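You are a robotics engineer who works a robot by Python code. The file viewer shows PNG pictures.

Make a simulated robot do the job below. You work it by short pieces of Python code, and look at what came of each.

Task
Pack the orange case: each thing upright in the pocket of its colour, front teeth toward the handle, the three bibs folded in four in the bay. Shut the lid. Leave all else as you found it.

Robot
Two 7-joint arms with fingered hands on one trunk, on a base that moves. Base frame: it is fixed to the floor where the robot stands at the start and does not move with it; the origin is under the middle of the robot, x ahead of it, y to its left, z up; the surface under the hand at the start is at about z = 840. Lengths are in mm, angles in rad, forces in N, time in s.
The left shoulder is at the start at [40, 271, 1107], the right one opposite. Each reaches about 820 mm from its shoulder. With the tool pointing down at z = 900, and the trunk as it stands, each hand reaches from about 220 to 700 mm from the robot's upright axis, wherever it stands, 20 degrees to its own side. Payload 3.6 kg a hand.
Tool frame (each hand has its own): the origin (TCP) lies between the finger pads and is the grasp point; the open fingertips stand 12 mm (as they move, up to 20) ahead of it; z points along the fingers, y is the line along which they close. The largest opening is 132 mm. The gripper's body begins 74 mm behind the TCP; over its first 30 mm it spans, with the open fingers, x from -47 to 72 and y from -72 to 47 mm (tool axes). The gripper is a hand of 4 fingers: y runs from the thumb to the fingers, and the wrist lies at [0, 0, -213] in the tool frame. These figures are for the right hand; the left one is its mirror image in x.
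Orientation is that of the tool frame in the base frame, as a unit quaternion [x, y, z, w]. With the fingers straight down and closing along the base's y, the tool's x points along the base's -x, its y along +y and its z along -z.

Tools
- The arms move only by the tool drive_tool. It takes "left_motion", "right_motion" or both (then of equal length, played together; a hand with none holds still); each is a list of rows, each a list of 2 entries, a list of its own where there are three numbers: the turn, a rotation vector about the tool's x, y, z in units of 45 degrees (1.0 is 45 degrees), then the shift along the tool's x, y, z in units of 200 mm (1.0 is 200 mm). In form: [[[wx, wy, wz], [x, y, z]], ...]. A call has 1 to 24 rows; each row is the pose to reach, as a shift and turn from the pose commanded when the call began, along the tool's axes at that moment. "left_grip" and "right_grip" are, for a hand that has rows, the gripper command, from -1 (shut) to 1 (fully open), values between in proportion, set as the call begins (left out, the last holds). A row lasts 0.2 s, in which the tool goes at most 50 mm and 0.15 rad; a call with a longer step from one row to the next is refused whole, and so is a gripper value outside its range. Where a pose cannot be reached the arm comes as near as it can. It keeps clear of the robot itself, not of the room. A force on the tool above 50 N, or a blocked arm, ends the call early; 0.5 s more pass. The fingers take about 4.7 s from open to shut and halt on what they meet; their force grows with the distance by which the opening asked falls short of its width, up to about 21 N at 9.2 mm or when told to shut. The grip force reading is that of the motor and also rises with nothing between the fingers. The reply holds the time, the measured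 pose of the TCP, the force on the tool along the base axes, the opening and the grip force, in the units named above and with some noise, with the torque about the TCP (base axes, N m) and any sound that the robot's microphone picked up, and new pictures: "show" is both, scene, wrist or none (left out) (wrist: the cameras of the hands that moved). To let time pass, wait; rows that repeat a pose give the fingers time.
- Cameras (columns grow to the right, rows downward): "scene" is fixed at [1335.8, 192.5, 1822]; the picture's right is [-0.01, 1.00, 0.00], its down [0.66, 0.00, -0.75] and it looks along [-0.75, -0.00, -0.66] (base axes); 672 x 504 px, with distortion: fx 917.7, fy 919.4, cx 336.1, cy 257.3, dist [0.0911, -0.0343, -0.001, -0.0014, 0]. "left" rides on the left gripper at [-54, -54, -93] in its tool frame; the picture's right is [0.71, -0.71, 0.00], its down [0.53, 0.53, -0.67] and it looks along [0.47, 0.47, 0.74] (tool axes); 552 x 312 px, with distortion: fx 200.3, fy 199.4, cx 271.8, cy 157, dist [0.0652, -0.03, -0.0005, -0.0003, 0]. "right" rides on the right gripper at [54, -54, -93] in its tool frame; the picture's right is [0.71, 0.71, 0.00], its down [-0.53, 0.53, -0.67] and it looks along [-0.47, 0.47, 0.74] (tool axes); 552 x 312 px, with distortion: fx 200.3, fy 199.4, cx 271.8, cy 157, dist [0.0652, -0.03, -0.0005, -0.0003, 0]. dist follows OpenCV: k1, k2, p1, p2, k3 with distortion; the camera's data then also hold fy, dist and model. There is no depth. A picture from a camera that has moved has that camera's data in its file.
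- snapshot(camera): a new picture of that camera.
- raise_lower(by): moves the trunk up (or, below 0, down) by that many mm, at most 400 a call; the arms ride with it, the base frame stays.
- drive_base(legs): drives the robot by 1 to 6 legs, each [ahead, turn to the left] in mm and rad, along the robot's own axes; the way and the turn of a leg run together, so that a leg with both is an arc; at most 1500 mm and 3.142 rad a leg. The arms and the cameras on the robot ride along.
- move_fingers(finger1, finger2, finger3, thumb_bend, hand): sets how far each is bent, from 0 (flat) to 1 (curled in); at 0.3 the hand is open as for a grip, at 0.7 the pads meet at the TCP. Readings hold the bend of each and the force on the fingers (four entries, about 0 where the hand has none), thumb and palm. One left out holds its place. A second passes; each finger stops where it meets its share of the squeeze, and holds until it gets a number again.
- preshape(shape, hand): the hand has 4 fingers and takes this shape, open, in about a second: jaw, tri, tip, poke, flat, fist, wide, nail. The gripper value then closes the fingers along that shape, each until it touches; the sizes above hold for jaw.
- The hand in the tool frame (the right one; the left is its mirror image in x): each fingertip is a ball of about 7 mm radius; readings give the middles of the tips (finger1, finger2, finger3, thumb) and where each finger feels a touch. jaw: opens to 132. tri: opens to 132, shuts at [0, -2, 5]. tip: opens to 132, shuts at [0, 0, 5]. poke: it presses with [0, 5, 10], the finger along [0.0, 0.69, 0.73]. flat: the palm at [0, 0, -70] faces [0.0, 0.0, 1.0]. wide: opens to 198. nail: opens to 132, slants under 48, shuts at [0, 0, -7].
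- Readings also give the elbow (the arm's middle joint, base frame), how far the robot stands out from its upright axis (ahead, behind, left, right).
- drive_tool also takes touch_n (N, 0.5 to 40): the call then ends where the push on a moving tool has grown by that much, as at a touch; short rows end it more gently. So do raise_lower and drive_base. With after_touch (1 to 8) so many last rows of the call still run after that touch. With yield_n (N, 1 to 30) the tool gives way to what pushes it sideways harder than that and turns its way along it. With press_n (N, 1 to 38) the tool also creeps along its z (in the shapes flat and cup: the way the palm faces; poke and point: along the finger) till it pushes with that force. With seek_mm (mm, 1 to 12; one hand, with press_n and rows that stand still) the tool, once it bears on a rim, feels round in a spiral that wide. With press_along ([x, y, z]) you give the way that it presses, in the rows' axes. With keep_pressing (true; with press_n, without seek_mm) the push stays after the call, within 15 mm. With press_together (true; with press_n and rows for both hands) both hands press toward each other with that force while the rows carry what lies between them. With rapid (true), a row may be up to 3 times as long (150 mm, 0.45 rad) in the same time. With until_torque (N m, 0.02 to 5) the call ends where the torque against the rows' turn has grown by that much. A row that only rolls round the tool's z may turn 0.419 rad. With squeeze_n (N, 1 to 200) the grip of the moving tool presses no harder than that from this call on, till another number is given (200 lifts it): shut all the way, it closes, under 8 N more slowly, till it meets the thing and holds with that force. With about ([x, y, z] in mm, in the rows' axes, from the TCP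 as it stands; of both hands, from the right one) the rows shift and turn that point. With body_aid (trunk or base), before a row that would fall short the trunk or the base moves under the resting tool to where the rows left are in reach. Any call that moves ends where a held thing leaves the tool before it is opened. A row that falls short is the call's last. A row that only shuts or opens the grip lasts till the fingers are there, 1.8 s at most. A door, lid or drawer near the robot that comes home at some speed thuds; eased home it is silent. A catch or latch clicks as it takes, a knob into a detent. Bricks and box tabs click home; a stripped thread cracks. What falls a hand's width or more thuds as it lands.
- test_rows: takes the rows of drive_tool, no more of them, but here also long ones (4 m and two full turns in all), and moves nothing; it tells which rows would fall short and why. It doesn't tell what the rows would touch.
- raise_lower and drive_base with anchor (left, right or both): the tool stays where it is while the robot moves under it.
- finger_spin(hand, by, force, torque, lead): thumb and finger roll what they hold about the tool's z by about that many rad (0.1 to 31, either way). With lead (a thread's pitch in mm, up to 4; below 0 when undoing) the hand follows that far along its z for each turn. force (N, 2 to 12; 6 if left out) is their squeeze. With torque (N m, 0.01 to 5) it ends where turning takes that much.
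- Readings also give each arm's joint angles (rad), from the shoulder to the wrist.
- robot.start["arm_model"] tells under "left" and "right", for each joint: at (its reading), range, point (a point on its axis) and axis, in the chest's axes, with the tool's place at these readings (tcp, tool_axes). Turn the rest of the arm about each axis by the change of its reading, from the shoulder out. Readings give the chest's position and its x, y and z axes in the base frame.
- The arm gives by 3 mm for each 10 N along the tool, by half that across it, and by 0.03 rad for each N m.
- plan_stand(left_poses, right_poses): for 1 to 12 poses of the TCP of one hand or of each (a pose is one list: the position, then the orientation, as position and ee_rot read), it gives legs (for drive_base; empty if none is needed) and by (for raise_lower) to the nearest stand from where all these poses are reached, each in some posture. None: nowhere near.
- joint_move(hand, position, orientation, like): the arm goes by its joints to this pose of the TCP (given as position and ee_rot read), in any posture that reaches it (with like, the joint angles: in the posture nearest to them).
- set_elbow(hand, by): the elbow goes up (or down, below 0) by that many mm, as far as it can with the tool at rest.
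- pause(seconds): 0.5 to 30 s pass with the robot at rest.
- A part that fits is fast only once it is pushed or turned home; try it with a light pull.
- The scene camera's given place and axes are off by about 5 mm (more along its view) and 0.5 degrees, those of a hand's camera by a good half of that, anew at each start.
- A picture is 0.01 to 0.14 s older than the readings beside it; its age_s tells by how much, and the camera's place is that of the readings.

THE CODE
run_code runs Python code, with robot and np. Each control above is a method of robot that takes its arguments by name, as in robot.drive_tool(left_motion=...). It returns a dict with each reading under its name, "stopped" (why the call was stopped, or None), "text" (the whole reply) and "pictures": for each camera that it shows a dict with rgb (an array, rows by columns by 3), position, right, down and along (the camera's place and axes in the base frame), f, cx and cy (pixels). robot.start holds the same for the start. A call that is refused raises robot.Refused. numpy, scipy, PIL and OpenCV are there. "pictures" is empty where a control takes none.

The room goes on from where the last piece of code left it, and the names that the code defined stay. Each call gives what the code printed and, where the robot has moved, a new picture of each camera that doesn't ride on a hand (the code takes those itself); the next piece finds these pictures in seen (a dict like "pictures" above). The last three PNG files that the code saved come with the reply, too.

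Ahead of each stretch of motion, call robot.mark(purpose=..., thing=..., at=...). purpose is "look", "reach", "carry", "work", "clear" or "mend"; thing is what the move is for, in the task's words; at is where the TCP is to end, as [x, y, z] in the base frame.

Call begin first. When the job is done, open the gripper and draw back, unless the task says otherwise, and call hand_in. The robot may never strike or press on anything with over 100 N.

Request:
begin()

```text
The code runs in /workdir/runs/start0.
time: 0.0
left_position: [301.2, 380.0, 1211.7]
left_ee_rot: [-0.004, 1.0, -0.002, 0.0]
left_force: [0.0, 0.0, 0.0]
left_ft_torque: [0.0, 0.0, 0.0]
left_width: 131.7
left_grip_force: 0.0
left_shape: jaw
left_bend: [0.3, 0.3, 0.3, 0.3]
left_finger forces: [0.0, 0.0, 0.0, 0.0, 0.0, 0.0]
left_fingertips: [[-72.9, 0.3, 5.8], [-0.4, 73.1, 5.1], [73.1, 0.1, 5.9], [-0.5, -73.0, 5.5]]
left_joint angles: [2.916, 1.607, -2.128, 1.768, -0.815, 2.007, -0.88]
left_elbow: [91.1, 522.9, 1286.0]
right_position: [421.3, 4.8, 1186.4]
right_ee_rot: [0.005, 1.0, 0.001, -0.001]
right_force: [0.0, 0.0, 0.0]
right_ft_torque: [0.0, 0.0, 0.0]
right_width: 131.7
right_grip_force: 0.0
right_shape: jaw
right_bend: [0.3, 0.3, 0.3, 0.3]
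right_finger forces: [0.0, 0.1, 0.1, 0.0, 0.0, 0.0]
right_fingertips: [[72.4, -0.5, 4.5], [-0.5, 71.9, 4.9], [-72.5, 0.3, 5.3], [-0.1, -73.0, 4.8]]
right_joint angles: [2.468, 0.476, -1.696, 1.026, 2.463, -1.747, -0.531]
right_elbow: [261.0, -226.0, 1327.9]
trunk travel left (down, up): [-346.0, 329.0]
robot x, y, heading: [1.0, 1.0, -0.002]
stands out: [500.0, 250.0, 600.0, 340.0]
chest position: [14.4, 0.2, 1069.1]
chest axes: [[0.9979, -0.0001, -0.0654], [0.0001, 1.0, -0.0001], [0.0654, 0.0001, 0.9979]]
at 0 s; pictures: scene
```

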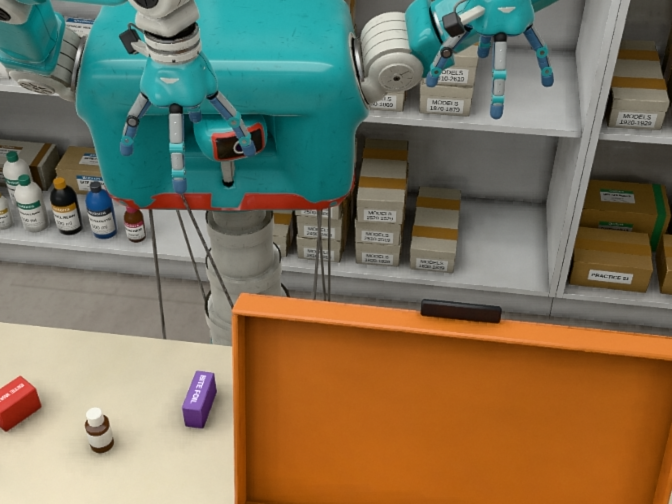

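```python
from PIL import Image
import cv2, json
print(robot.start.keys())
print(robot.start['arm_model'])
def save(p, name, s=2):
    im=Image.fromarray(p['rgb']); im=im.resize((im.width*s, im.height*s), Image.LANCZOS); im.save(name)
P={}
for c in ['scene','left','right']:
    r=robot.snapshot(camera=c)
    p=r['pictures'][c]; P[c]=p
    print(c,{k:v for k,v in p.items() if k!='rgb'})
    save(p,c+'.png', 2 if c=='scene' else 3)
```

```text
dict_keys(['stopped', 'text', 'time', 'left_position', 'left_ee_rot', 'left_force', 'left_ft_torque', 'left_width', 'left_grip_force', 'left_shape', 'left_bend', 'left_finger forces', 'left_fingertips', 'left_joint angles', 'left_elbow', 'right_position', 'right_ee_rot', 'right_force', 'right_ft_torque', 'right_width', 'right_grip_force', 'right_shape', 'right_bend', 'right_finger forces', 'right_fingertips', 'right_joint angles', 'right_elbow', 'trunk travel left (down, up)', 'robot x, y, heading', 'stands out', 'chest position', 'chest axes', 'pictures', 'arm_model'])
{'left': {'at': [2.91592, 1.60658, -2.12808, 1.76732, -0.81594, 2.00661, -0.8793], 'range': [[-1.15192, 2.96706], [-0.40143, 2.56563], [-2.56563, 2.56563], [0.03491, 2.51327], [-2.86234, 2.86234], [-2.00713, 2.00713], [-3.00197, 3.00197]], 'point': [[19.1, 214.5, 1.5], [23.6, 270.8, 39.4], [29.0, 350.1, 88.9], [62.1, 523.0, 221.3], [129.8, 492.4, 283.1], [261.7, 380.7, 375.2], [265.4, 380.5, 320.4]], 'axis': [[0.0002, -0.9553, -0.2956], [-0.9748, -0.0661, 0.213], [-0.058, -0.847, -0.5285], [0.7134, 0.3351, -0.6154], [-0.6735, 0.5702, -0.4703], [0.6297, 0.7759, 0.039], [-0.0666, 0.004, 0.9978]], 'slides': [False, False, False, False, False, False, False], 'tcp': [275.9, 379.8, 162.8], 'tool_axes': [[-0.9977, -0.0088, -0.0666], [-0.0085, 1.0, -0.0045], [0.0666, -0.004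, -0.9978]]}, 'right': {'at': [2.46737, 0.47665, -1.69594, 1.0259, 2.46318, -1.74638, -0.53145], 'range': [[-1.15192, 2.96706], [-0.40143, 2.56563], [-2.56563, 2.56563], [0.03491, 2.51327], [-2.86234, 2.86234], [-2.00713, 2.00713], [-3.00197, 3.00197]], 'point': [[19.1, -214.6, 1.4], [31.7, -272.1, 35.7], [89.1, -266.5, 109.3], [229.3, -225.8, 274.4], [287.0, -161.0, 316.8], [383.9, 4.2, 357.7], [387.4, 4.4, 302.8]], 'axis': [[-0.0002, -0.9554, 0.2955], [0.7816, -0.1844, -0.5958], [0.614, 0.0594, 0.7871], [-0.7618, 0.3054, 0.5712], [0.4948, 0.8436, 0.2088], [0.8555, -0.515, 0.0534], [0.0638, 0.0025, -0.998]], 'slides': [False, False, False, False, False, False, False], 'tcp': [397.5, 4.8, 145.3], 'tool_axes': [[-0.9979, 0.0096, -0.0637], [0.0095, 1.0, 0.0031], [0.0638, 0.0025, -0.998]]}}
scene {'position': array([1335.8,  192.5, 1822. ]), 'right': array([-0.0058,  1.    ,  0.    ]), 'down': array([ 0.6568,  0.0038, -0.7541]), 'along': array([-0.754 , -0.0043, -0.6568]), 'f': 917.7, 'cx': 336.1, 'cy': 257.3, 'fy': 919.4, 'dist': array([ 0.0911, -0.0343, -0.001 , -0.0014,  0.    ]), 'model': 'radial', 'age_s': 0.046}
left {'position': array([ 354.4,  325.1, 1305.7]), 'right': array([-0.7002, -0.714 ,  0.0031]), 'down': array([-0.5312,  0.5238,  0.666 ]), 'along': array([-0.477 ,  0.4647, -0.746 ]), 'f': 200.3, 'cx': 271.8, 'cy': 157.0, 'fy': 199.4, 'dist': array([ 0.0652, -0.03  , -0.0005, -0.0003,  0.    ]), 'model': 'radial', 'age_s': 0.022}
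right {'position': array([ 367.4,  -48.8, 1278.6]), 'right': array([-0.7008,  0.7133,  0.0033]), 'down': array([0.5325, 0.5201, 0.6677]), 'along': array([ 0.4745,  0.4697, -0.7444]), 'f': 200.3, 'cx': 271.8, 'cy': 157.0, 'fy': 199.4, 'dist': array([ 0.0652, -0.03  , -0.0005, -0.0003,  0.    ]), 'model': 'radial', 'age_s': 0.03}
at 0 s; pictures: scene.png, left.png, right.png
```

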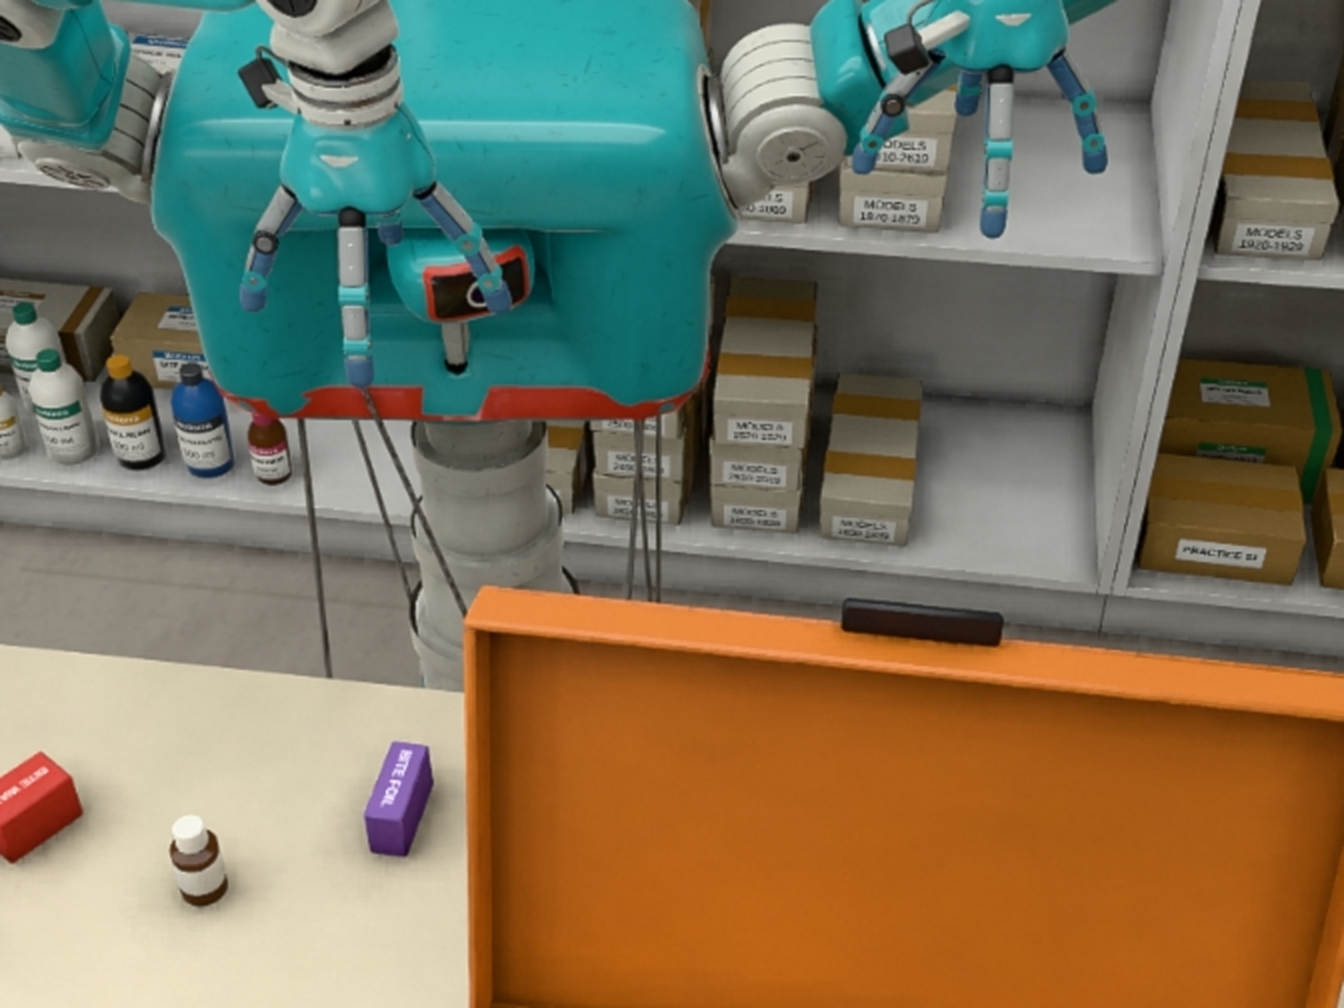

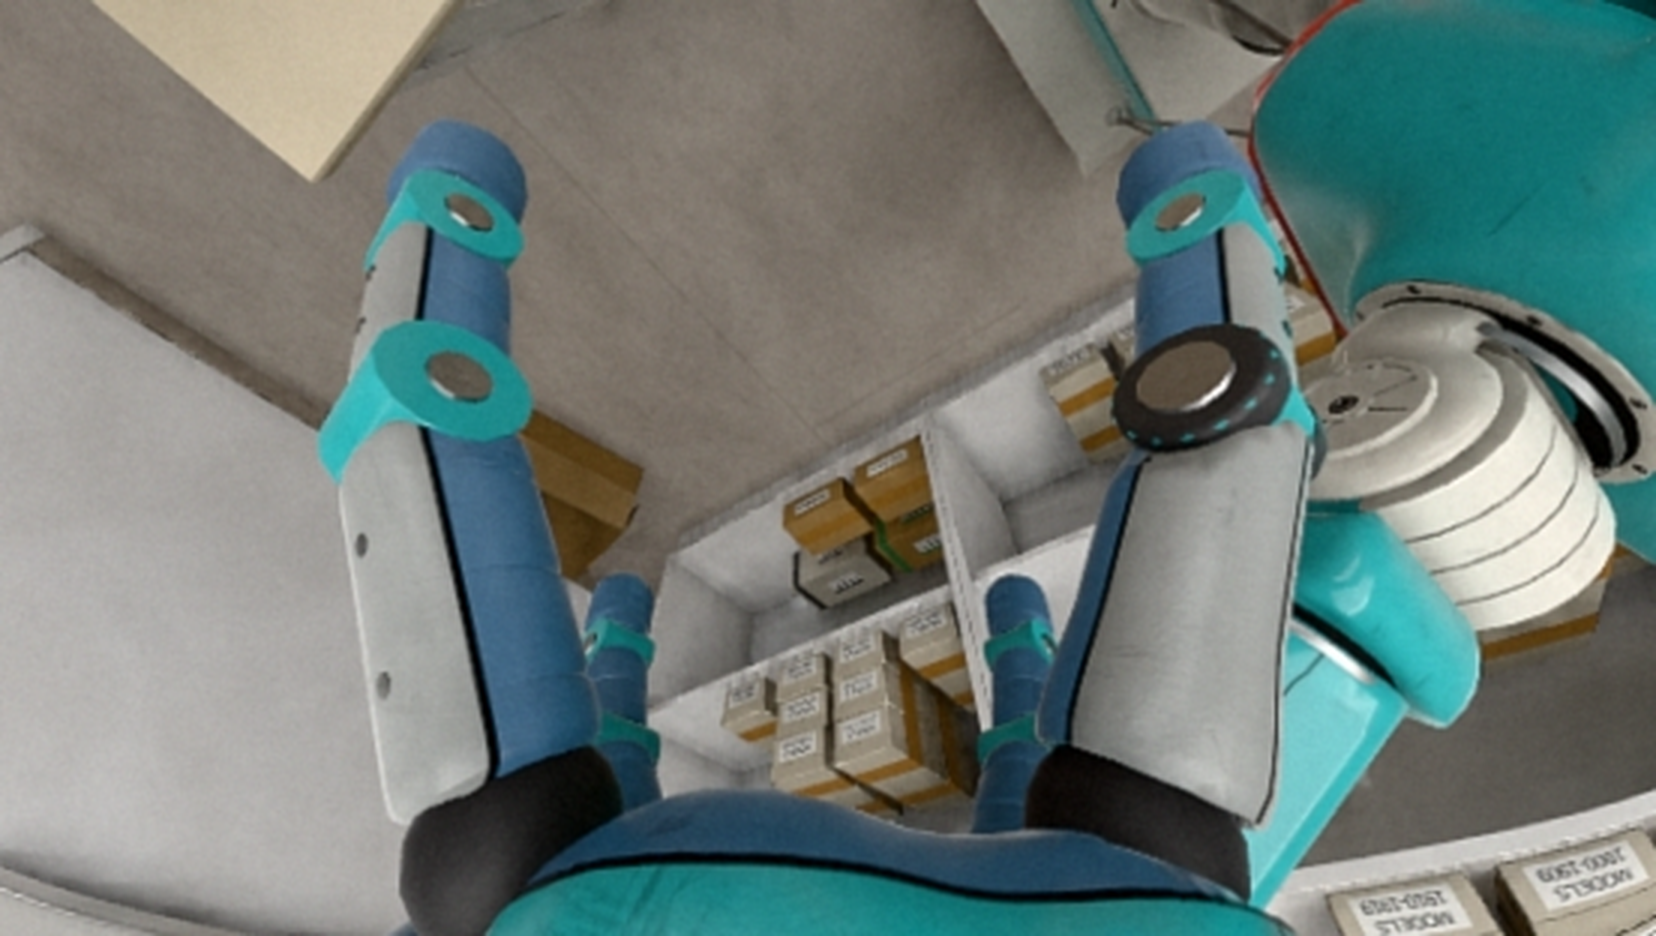

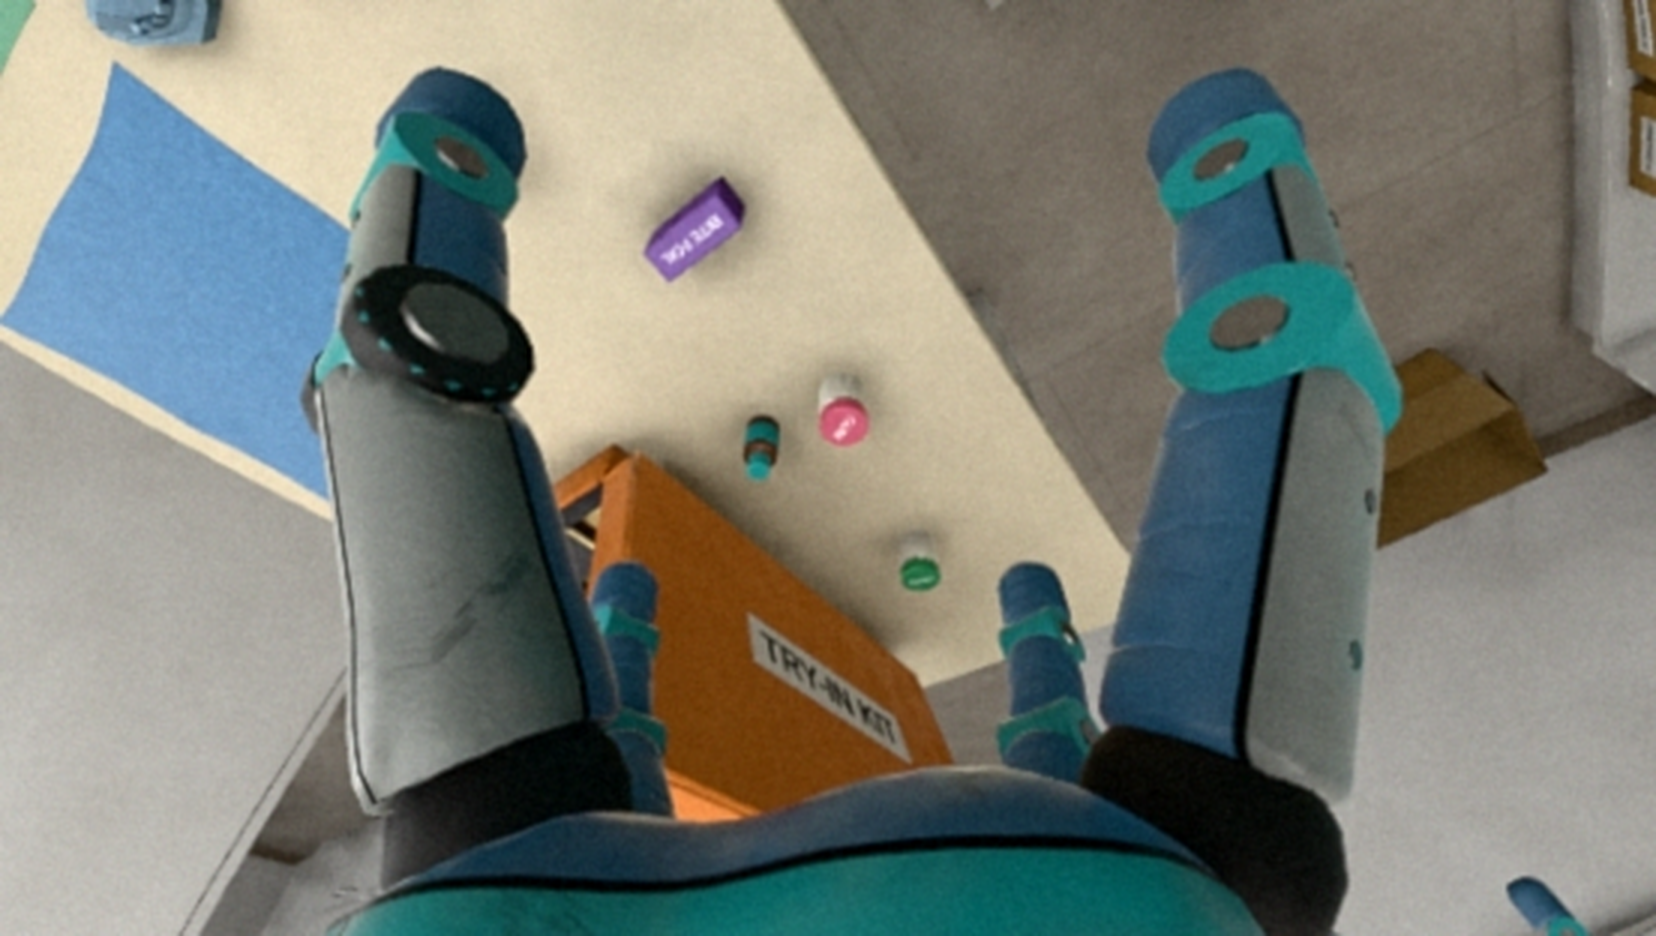

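```python
from scipy.spatial.transform import Rotation as Rot
def Kd(p):
    return np.array([[p['f'],0,p['cx']],[0,p['fy'],p['cy']],[0,0,1.]]), np.array(p['dist'],float)
def Rc(p):
    R=np.array([p['right'],p['down'],p['along']],float).T
    u,s,vt=np.linalg.svd(R); return u@vt
def ray(p,u,v):
    K,d=Kd(p)
    x=cv2.undistortPointsIter(np.array([[[u,v]]],float),K,d,None,None,(3,100,1e-9))[0,0]
    r=Rc(p)@np.array([x[0],x[1],1.]); return r/np.linalg.norm(r)
def onz(p,u,v,z=840):
    r=ray(p,u,v); o=np.array(p['position'],float); return o+r*(z-o[2])/r[2]
def proj(p,X):
    X=np.atleast_2d(np.array(X,float)); K,d=Kd(p)
    c=(X-np.array(p['position']))@Rc(p)
    z=c[:,2]; zz=np.where(z>1e-3,z,1e-3)
    x=c[:,0]/zz; y=c[:,1]/zz; r2=x*x+y*y
    f=1+d[0]*r2+d[1]*r2*r2+d[4]*r2**3
    xd=x*f+2*d[2]*x*y+d[3]*(r2+2*x*x); yd=y*f+d[2]*(r2+2*y*y)+2*d[3]*x*y
    uv=np.stack([K[0,0]*xd+K[0,2],K[1,1]*yd+K[1,2]],1)
    uv[(z<=1e-3)|(r2>3.0)]=-1e4
    return uv
def tri(obs):
    A=np.zeros((3,3));b=np.zeros(3)
    for p,u,v in obs:
        r=ray(p,u,v);M=np.eye(3)-np.outer(r,r);A+=M;b+=M@np.array(p['position'])
    X=np.linalg.solve(A,b)
    return X,[np.round(proj(p,X)[0]-[u,v],1) for p,u,v in obs]
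def ortho(p,xr,yr,z=840,s=1.0,grid=50,name=None):
    # top view: up=+x, left=+y
    xs=np.arange(xr[1],xr[0],-1/s); ys=np.arange(yr[1],yr[0],-1/s)
    Y,X=np.meshgrid(ys,xs)
    uv=proj(p,np.stack([X.ravel(),Y.ravel(),np.full(X.size,z)],1)).astype(np.float32)
    im=cv2.remap(p['rgb'],uv[:,0].reshape(X.shape),uv[:,1].reshape(X.shape),cv2.INTER_CUBIC)
    im=np.ascontiguousarray(im)
    if grid:
        ov=im.copy()
        for x in range(int(np.ceil(xr[0]/grid))*grid,int(xr[1])+1,grid):
            r=int(round((xr[1]-x)*s)); cv2.line(ov,(0,r),(im.shape[1],r),(255,255,255),1); cv2.putText(im,str(x),(2,r-2),0,0.4,(255,0,255),1);cv2.putText(ov,str(x),(2,r-2),0,0.4,(255,0,255),1)
        for y in range(int(np.ceil(yr[0]/grid))*grid,int(yr[1])+1,grid):
            c=int(round((yr[1]-y)*s)); cv2.line(ov,(c,0),(c,im.shape[0]),(255,255,255),1); cv2.putText(im,str(y),(c+2,12),0,0.4,(255,0,255),1);cv2.putText(ov,str(y),(c+2,12),0,0.4,(255,0,255),1)
        im=cv2.addWeighted(ov,0.35,im,0.65,0)
    if name: Image.fromarray(im).save(name)
    return im
ortho(P['right'],(200,1100),(-500,800),name='o1.png')
ortho(P['scene'],(200,1100),(-500,800),name='o2.png')
ortho(P['left'],(200,1100),(-500,800),name='o3.png')
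print(tri([(P['scene'],205,372),(P['right'],712/3,196/3)]))
```

```text
(array([498.29963426,   1.8031757 , 883.51702024]), [array([-6. ,  1.2]), array([4. , 2.4])])
at 0 s; pictures: o1.png, o2.png, o3.png
```

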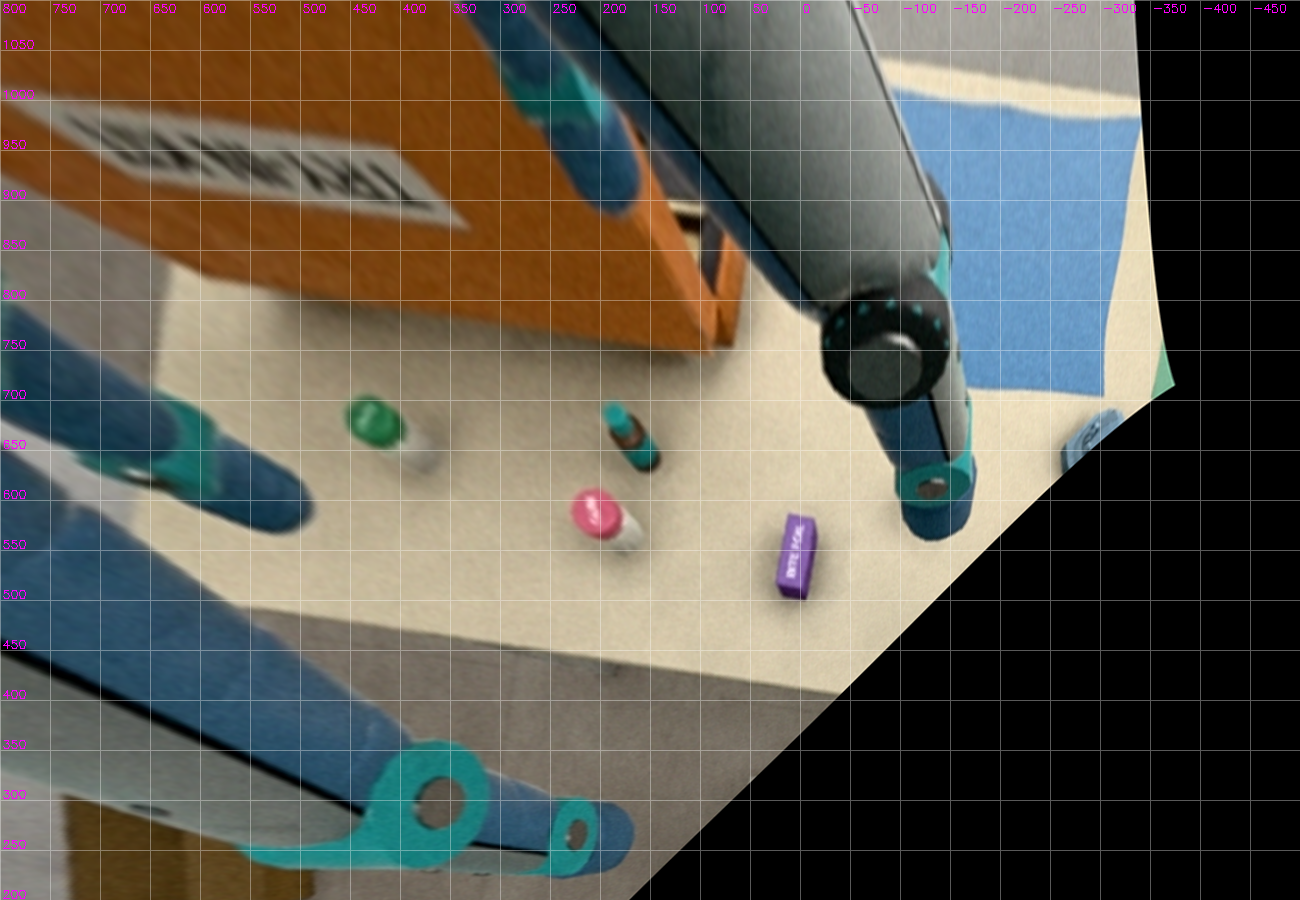

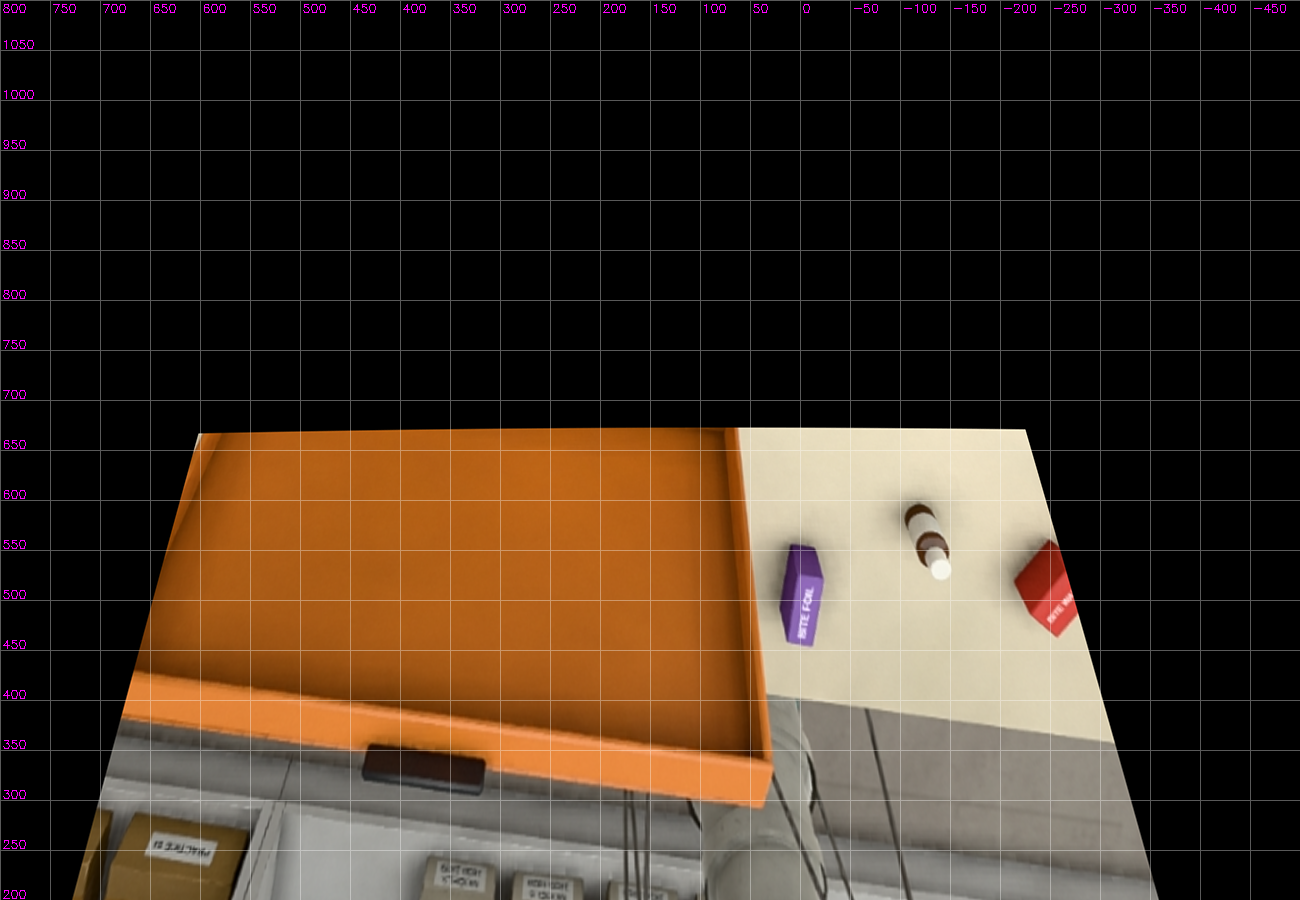

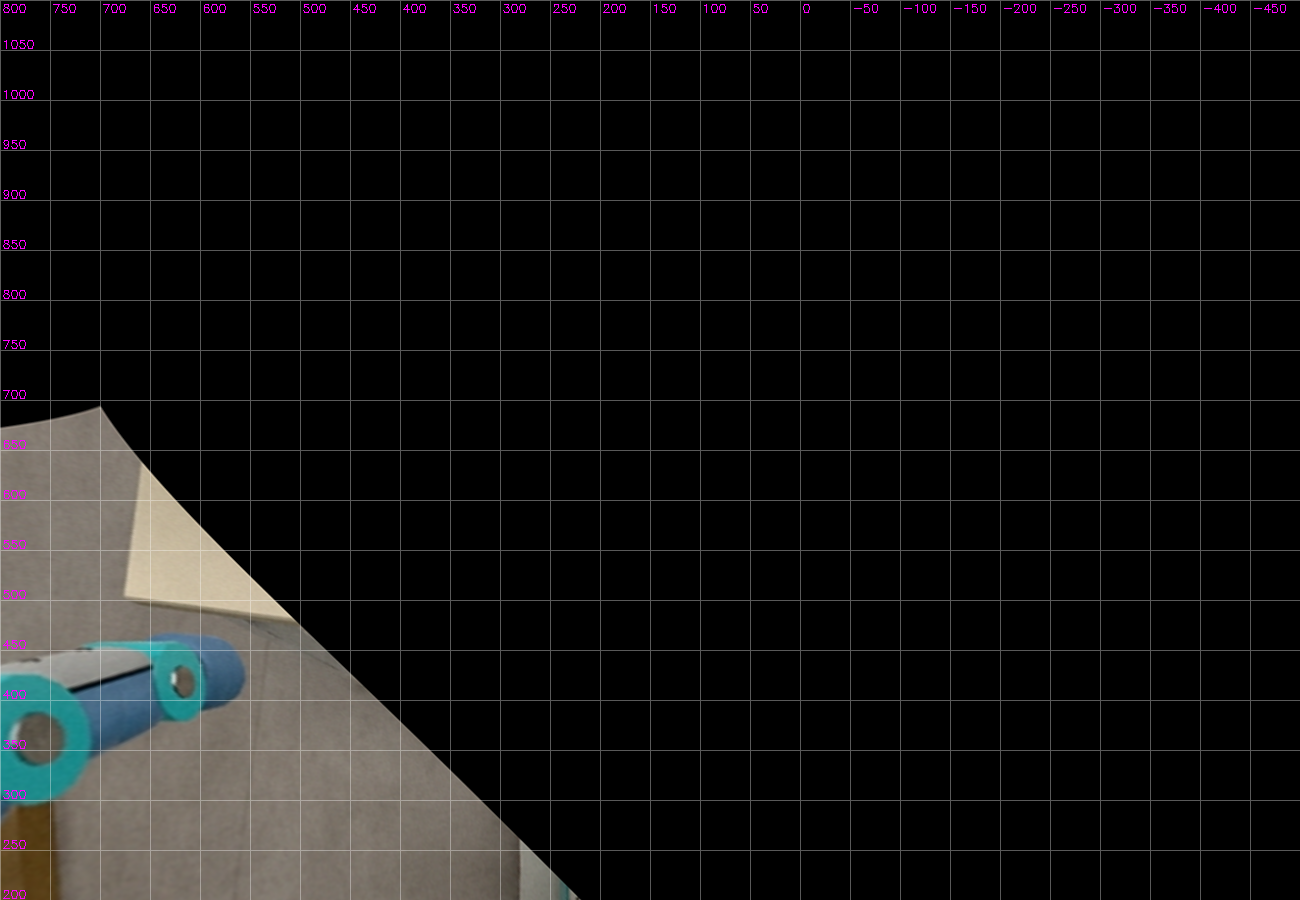

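```python
ortho(P['right'],(-1500,3000),(-2500,3000),z=0,s=0.22,grid=250,name='o1.png')
ortho(P['scene'],(-1500,3000),(-2500,3000),z=0,s=0.22,grid=250,name='o2.png')
ortho(P['left'],(-1500,3000),(-2500,3000),z=0,s=0.22,grid=250,name='o3.png');
```

```text
at 0 s; pictures: o1.png, o2.png, o3.png
```

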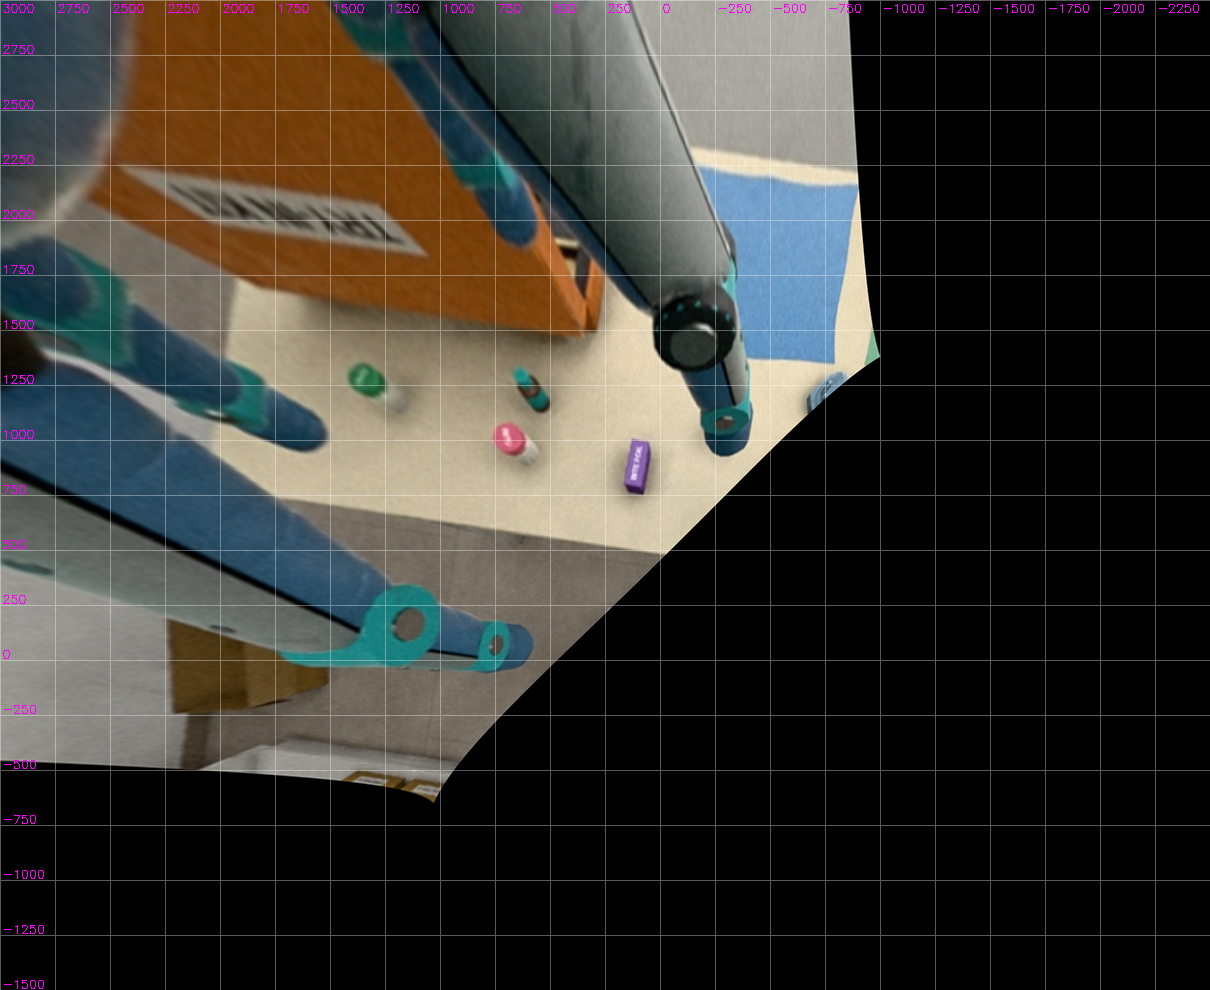

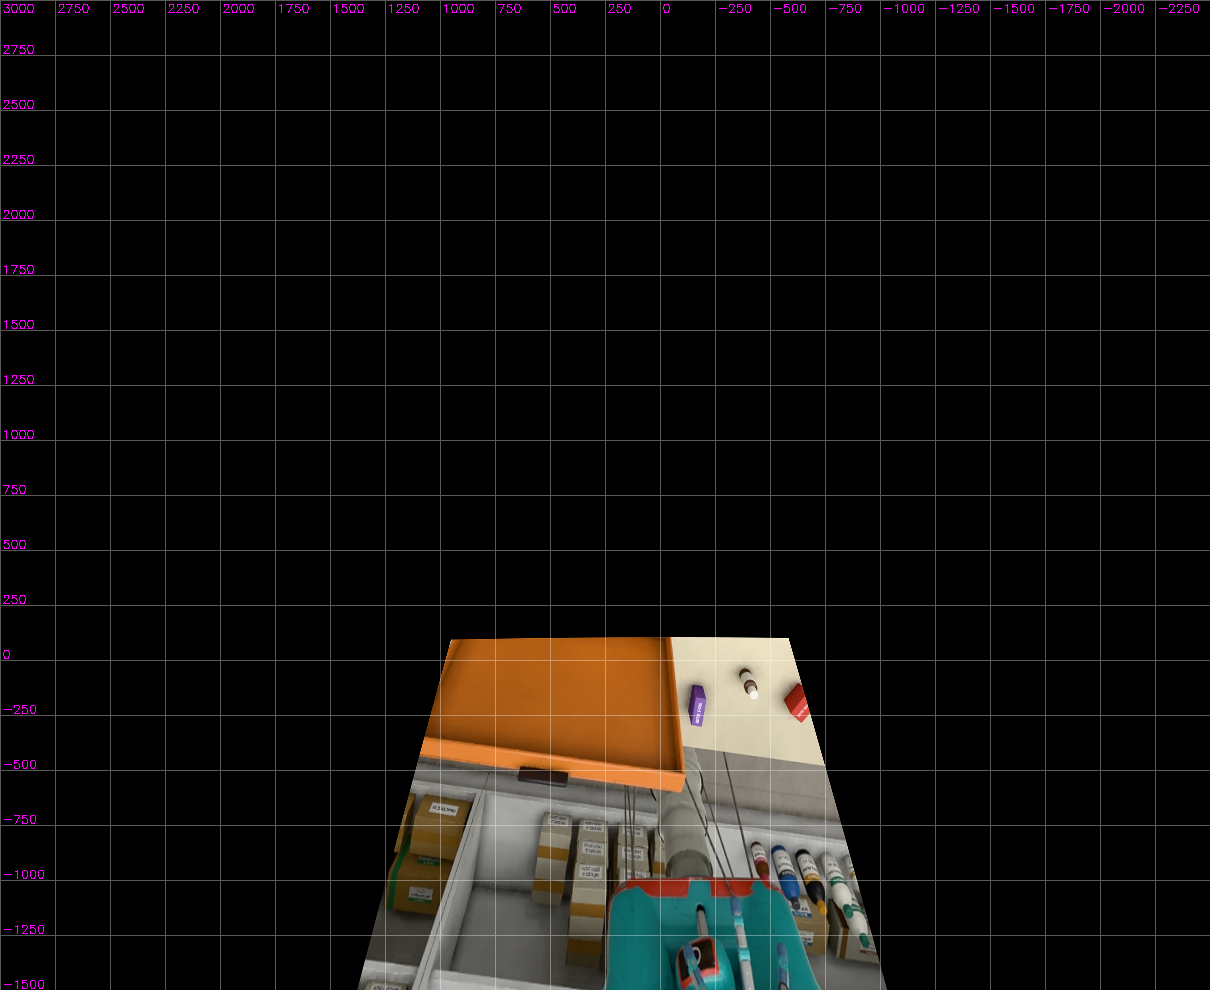

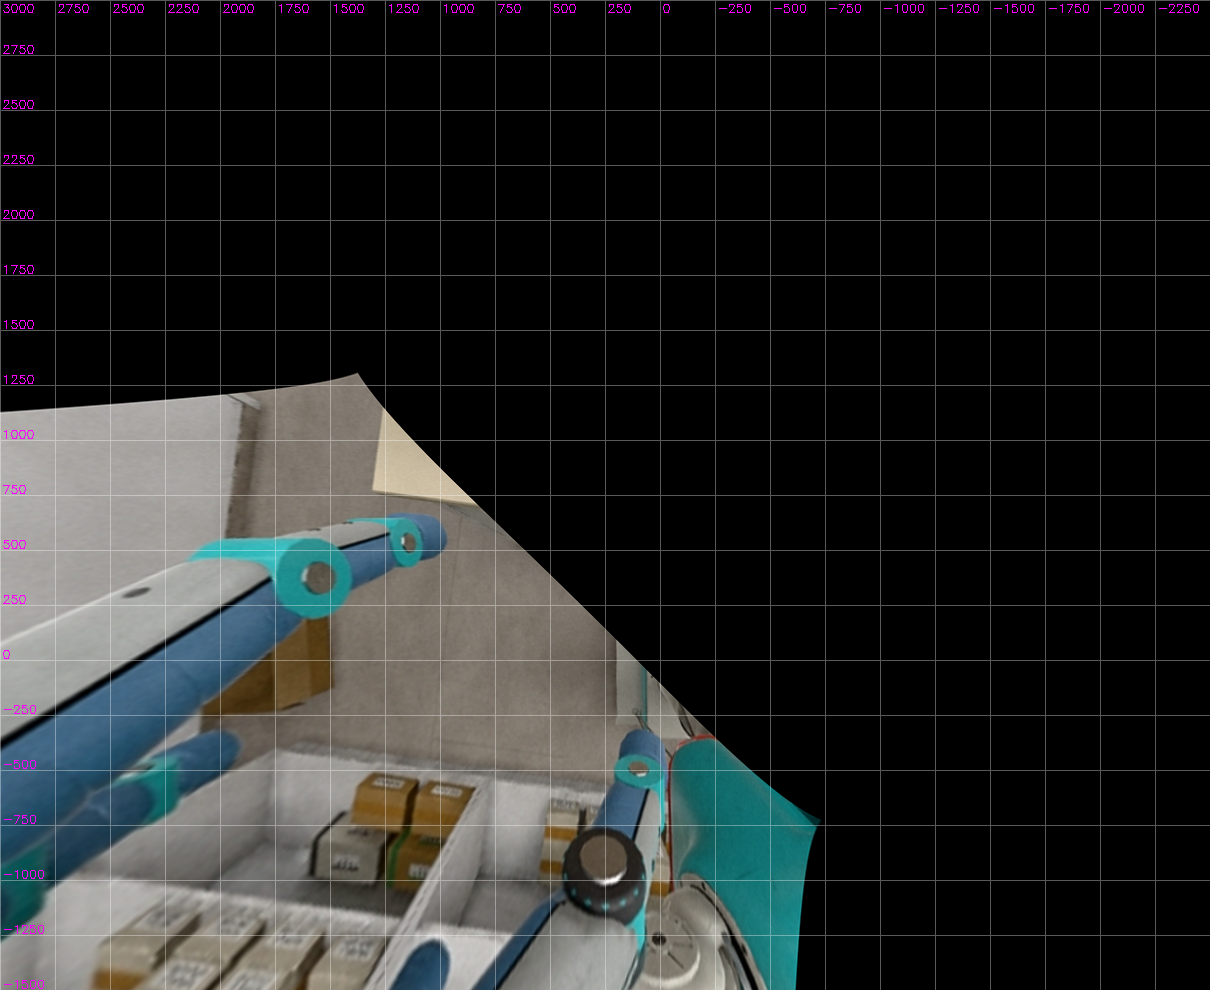

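```python
from scipy.spatial.transform import Slerp
from scipy.optimize import least_squares
S={'r':robot.start}
def upd(r):
    S['r']=r; return r
def pose(h):
    r=S['r']; return np.array(r[h+'_position'],float), Rot.from_quat(r[h+'_ee_rot'])
R0=Rot.from_quat([0,1,0,0])
def Rz(d): return Rot.from_euler('z',d,degrees=True)
def RV(ax,d): ax=np.array(ax,float); return Rot.from_rotvec(ax/np.linalg.norm(ax)*np.radians(d))
def down(yaw,tilt=0,tdir=0):
    # tool down, turned by yaw about base z; fingers lean by tilt toward azimuth tdir
    t=np.radians(tdir); return RV([np.sin(t),-np.cos(t),0],tilt)*Rz(yaw)*R0
def yaw_of(R):
    y=R.as_matrix()[:,1]; return np.degrees(np.arctan2(y[1],y[0]))-90
def path(h,wps,v=45,w=0.135,n=None,start=None,ease=True):
    p0,r0=start if start is not None else pose(h)
    ps=[p0]+[np.array(a[0],float) for a in wps]; rs=[r0]
    for a in wps: rs.append(a[1] if a[1] is not None else rs[-1])
    c=[max(np.linalg.norm(ps[i+1]-ps[i])/(wps[i][2] if len(wps[i])>2 else v),(rs[i].inv()*rs[i+1]).magnitude()/w,1e-3) for i in range(len(wps))]
    T=np.concatenate([[0],np.cumsum(c)]); N=n or max(1,int(np.ceil(T[-1])))
    ts=np.linspace(0,T[-1],N+1)[1:]; ts[-1]=T[-1]
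    sl=Slerp(T,Rot.concatenate(rs)); ps=np.array(ps)
    return [(np.array([np.interp(t,T,ps[:,k]) for k in range(3)]),sl(t)) for t in ts]
def rows(h,pts,start=None):
    p0,r0=start if start is not None else pose(h)
    return [[((r0.inv()*r).as_rotvec()/(np.pi/4)).tolist(),(r0.inv().apply(p-p0)/200).tolist()] for p,r in pts]
def brief(r,hs=('left','right')):
    print('t',r['time'],'stopped:',r['stopped'],'| base',r.get('robot x, y, heading'))
    for h in hs:
        print(' ',h,r[h+'_position'],'yaw %.1f'%yaw_of(Rot.from_quat(r[h+'_ee_rot'])),'z',np.round(Rot.from_quat(r[h+'_ee_rot']).as_matrix()[:,2],3),'F',r[h+'_force'],'w',r[h+'_width'],'ff',r[h+'_finger forces'],'q',r[h+'_joint angles'],'elb',r[h+'_elbow'])
    known=set(robot.start.keys())
    for l in r['text'].split('\n'):
        if l.split(':')[0] not in known: print('  >',l)
def test(h,wps):
    r=robot.test_rows(**{h+'_motion':rows(h,[(np.array(a[0],float),a[1]) for a in wps])}); print(r['text'] if isinstance(r,dict) else r); return r
def go(h,wps,grip=None,v=45,w=0.135,quiet=False,**kw):
    pts=path(h,wps,v,w); r=None
    k=int(np.ceil(len(pts)/24)); 
    for ch in np.array_split(np.arange(len(pts)),k):
        a={h+'_motion':rows(h,[pts[i] for i in ch])}
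        if grip is not None: a[h+'_grip']=grip
        r=upd(robot.drive_tool(**a,**kw))
        if r['stopped']: break
    if not quiet: brief(r,(h,))
    return r
PIC=[]
def snap(c,name=None,s=3):
    r=robot.snapshot(camera=c); p=r['pictures'][c]; PIC.append(p); p['id']=len(PIC)-1; p['cam']=c; p['base']=S['r'].get('robot x, y, heading')
    if c!='scene': p['tcp']=pose(c)
    if name: save(p,name,s)
    print('pic',p['id'],c,np.round(p['position']))
    return p
for c in ['scene','left','right']: P[c]['id']=len(PIC); PIC.append(P[c])
AM=robot.start['arm_model']
def fk(h,q,allp=False):
    m=AM[h]; R=np.eye(3); t=np.zeros(3); pts=[]
    for i in range(7):
        a=np.array(m['axis'][i]); a=a/np.linalg.norm(a); p=np.array(m['point'][i])
        pts.append(R@p+t)
        Ri=cv2.Rodrigues(a*(q[i]-m['at'][i]))[0]
        t=t+R@(p-Ri@p); R=R@Ri
    o=(R@np.array(m['tcp'])+t, R@np.array(m['tool_axes']).T)
    return o+(np.array(pts),) if allp else o
def chest():
    r=S['r']; return np.array(r['chest position']), np.array(r['chest axes']).T
for h in ['left','right']:
    p,R,pts=fk(h,S['r'][h+'_joint angles'],True); c,C=chest(); print(c+C@p, np.round(C@R,2)); print(np.round(c+pts@C.T))
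r=test('right',[((540,-380,1300),down(-53))])
```

```text
[ 300.12048697  379.89628213 1213.36364968] [[-1.   -0.01  0.  ]
 [-0.01  1.   -0.  ]
 [-0.   -0.   -1.  ]]
[[  34.  215. 1069.]
 [  41.  271. 1107.]
 [  49.  350. 1156.]
 [  91.  523. 1286.]
 [ 162.  493. 1343.]
 [ 300.  381. 1426.]
 [ 300.  381. 1371.]]
[ 420.30802473    5.0964691  1188.12387342] [[-1.    0.01 -0.  ]
 [ 0.01  1.    0.  ]
 [ 0.    0.   -1.  ]]
[[  34. -214. 1069.]
 [  48. -272. 1103.]
 [ 110. -266. 1172.]
 [ 261. -225. 1328.]
 [ 321. -161. 1367.]
 [ 421.    5. 1401.]
 [ 420.    5. 1346.]]
right hand would fall short: row 1 (row 1: joint 3, 6 at its end (1 is at the shoulder); short by 116.0 mm and 0.262 rad; the last pose is in reach with the trunk moved by 200.0 mm; with body_aid the robot looks for a place from which the rows are in reach)
right fingertips at the last pose, as now bent (base frame): [[496.0, -323.0, 1296.0], [597.0, -337.0, 1296.0], [583.0, -438.0, 1296.0], [481.0, -424.0, 1296.0]]
at 0 s; pictures: scene
```

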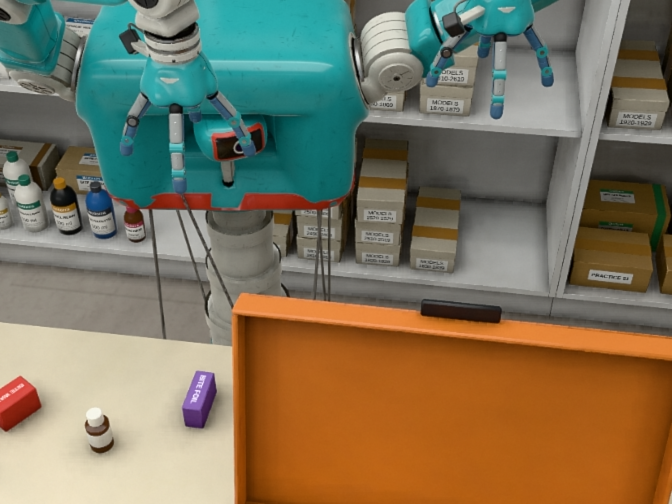

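```python
def test(h,wps):
    r=robot.test_rows(**{h+'_motion':rows(h,[(np.array(a[0],float),a[1]) for a in wps])}); print(r['text'].split('\n')[0]); return r
r=test('right',[((660,-300,1290),down(127,50,-8))])
r=test('right',[((640,-350,1290),down(127,50,-8))])
r=test('right',[((600,-350,1290),down(90,50,-45))])
r=test('right',[((620,-350,1250),down(37,40,-60))])
r=test('right',[((480,-400,1186),down(-53))])
def ik(h,p,R,q0,c=None,C=None,wq=2.0):
    if c is None: c,C=chest()
    pl=C.T@(np.array(p,float)-c); Rl=C.T@R.as_matrix(); rg=np.array(AM[h]['range']); q0=np.clip(q0,rg[:,0]+1e-3,rg[:,1]-1e-3)
    def f(q):
        a,b=fk(h,q); return np.concatenate([a-pl,200*cv2.Rodrigues(b.T@Rl)[0].ravel(),wq*(q-q0)])
    s=least_squares(f,q0,bounds=(rg[:,0],rg[:,1]),max_nfev=60)
    return s.x,np.linalg.norm(s.fun[:6])
q=np.array(S['r']['right_joint angles'])
for p,R in path('right',[((660,-300,1290),down(127,50,-8))]):
    q,e=ik('right',p,R,q); print(np.round(q,2),round(e,1))
```

```text
right hand would fall short: row 1 (row 1: joint 7 at its end (1 is at the shoulder); short by 31.0 mm and 0.175 rad; another posture of the arm reaches the last pose; with body_aid the robot looks for a place from which the rows are in reach)
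right hand would fall short: row 1 (row 1: joint 7 at its end (1 is at the shoulder); short by 37.0 mm and 0.192 rad; another posture of the arm reaches the last pose; with body_aid the robot looks for a place from which the rows are in reach)
every row is in reach
every row is in reach
every row is in reach
[ 2.46  0.47 -1.7   0.98  2.41 -1.81 -0.69] 0.0
[ 2.45  0.46 -1.71  0.93  2.34 -1.85 -0.85] 0.0
[ 2.45  0.46 -1.72  0.9   2.28 -1.88 -1.02] 0.0
[ 2.45  0.47 -1.73  0.88  2.22 -1.9  -1.18] 0.0
[ 2.45  0.48 -1.75  0.88  2.15 -1.9  -1.34] 0.0
[ 2.45  0.5  -1.76  0.88  2.09 -1.89 -1.49] 0.0
[ 2.45  0.53 -1.77  0.9   2.03 -1.86 -1.63] 0.0
[ 2.45  0.56 -1.78  0.93  1.97 -1.83 -1.78] 0.0
[ 2.45  0.6  -1.79  0.96  1.91 -1.79 -1.91] 0.0
[ 2.45  0.65 -1.79  0.99  1.86 -1.74 -2.05] 0.0
[ 2.44  0.69 -1.8   1.02  1.81 -1.68 -2.18] 0.0
[ 2.43  0.74 -1.8   1.05  1.76 -1.62 -2.31] 0.0
[ 2.42  0.78 -1.8   1.08  1.72 -1.56 -2.45] 0.0
[ 2.41  0.83 -1.79  1.09  1.69 -1.5  -2.6 ] 0.0
[ 2.39  0.88 -1.79  1.09  1.67 -1.43 -2.75] 0.0
[ 2.37  0.92 -1.77  1.08  1.65 -1.36 -2.91] 0.0
[ 2.32  0.98 -1.7   1.13  1.57 -1.31 -3.  ] 9.4
[ 2.38  1.04 -1.85  1.23  1.57 -1.14 -3.  ] 29.7
at 0 s; pictures: scene
```

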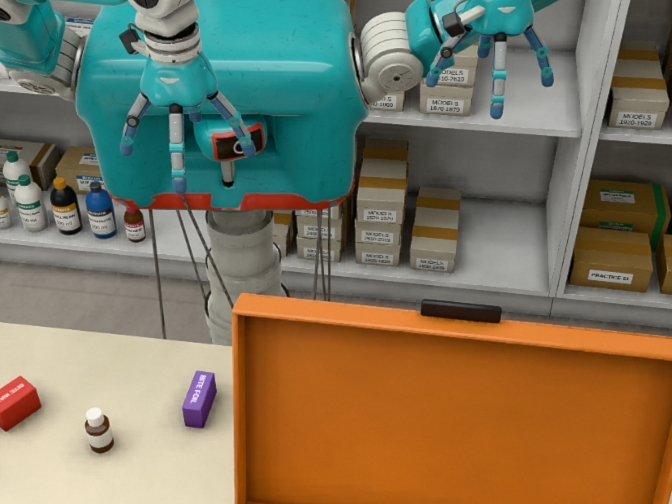

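```python
robot.mark(purpose='look',thing='the things on the table and the orange case',at=[620,-350,1260])
r=go('right',[((620,-350,1260),down(60,42,-62))])
p=snap('right','a.png')
ortho(p,(250,1300),(-1100,700),s=0.8,name='o1.png');
```

```text
t 2.5 stopped: None | base [1.0, 1.0, -0.002]
  right [620.1, -350.9, 1259.6] yaw 67.9 z [ 0.309 -0.594 -0.743] F [-0.1, 0.4, -0.1] w 131.7 ff [0.0, 0.0, 0.0, 0.1, 0.0, 0.0] q [2.295, 0.602, -2.007, 0.469, 1.644, -1.742, -2.534] elb [301.1, -280.0, 1289.0]
  > right joints allow a turn about the tool's z of: [5.585, -0.349]
pic 3 right [ 602. -353. 1378.]
at 2 s; pictures: scene, a.png, o1.png
```

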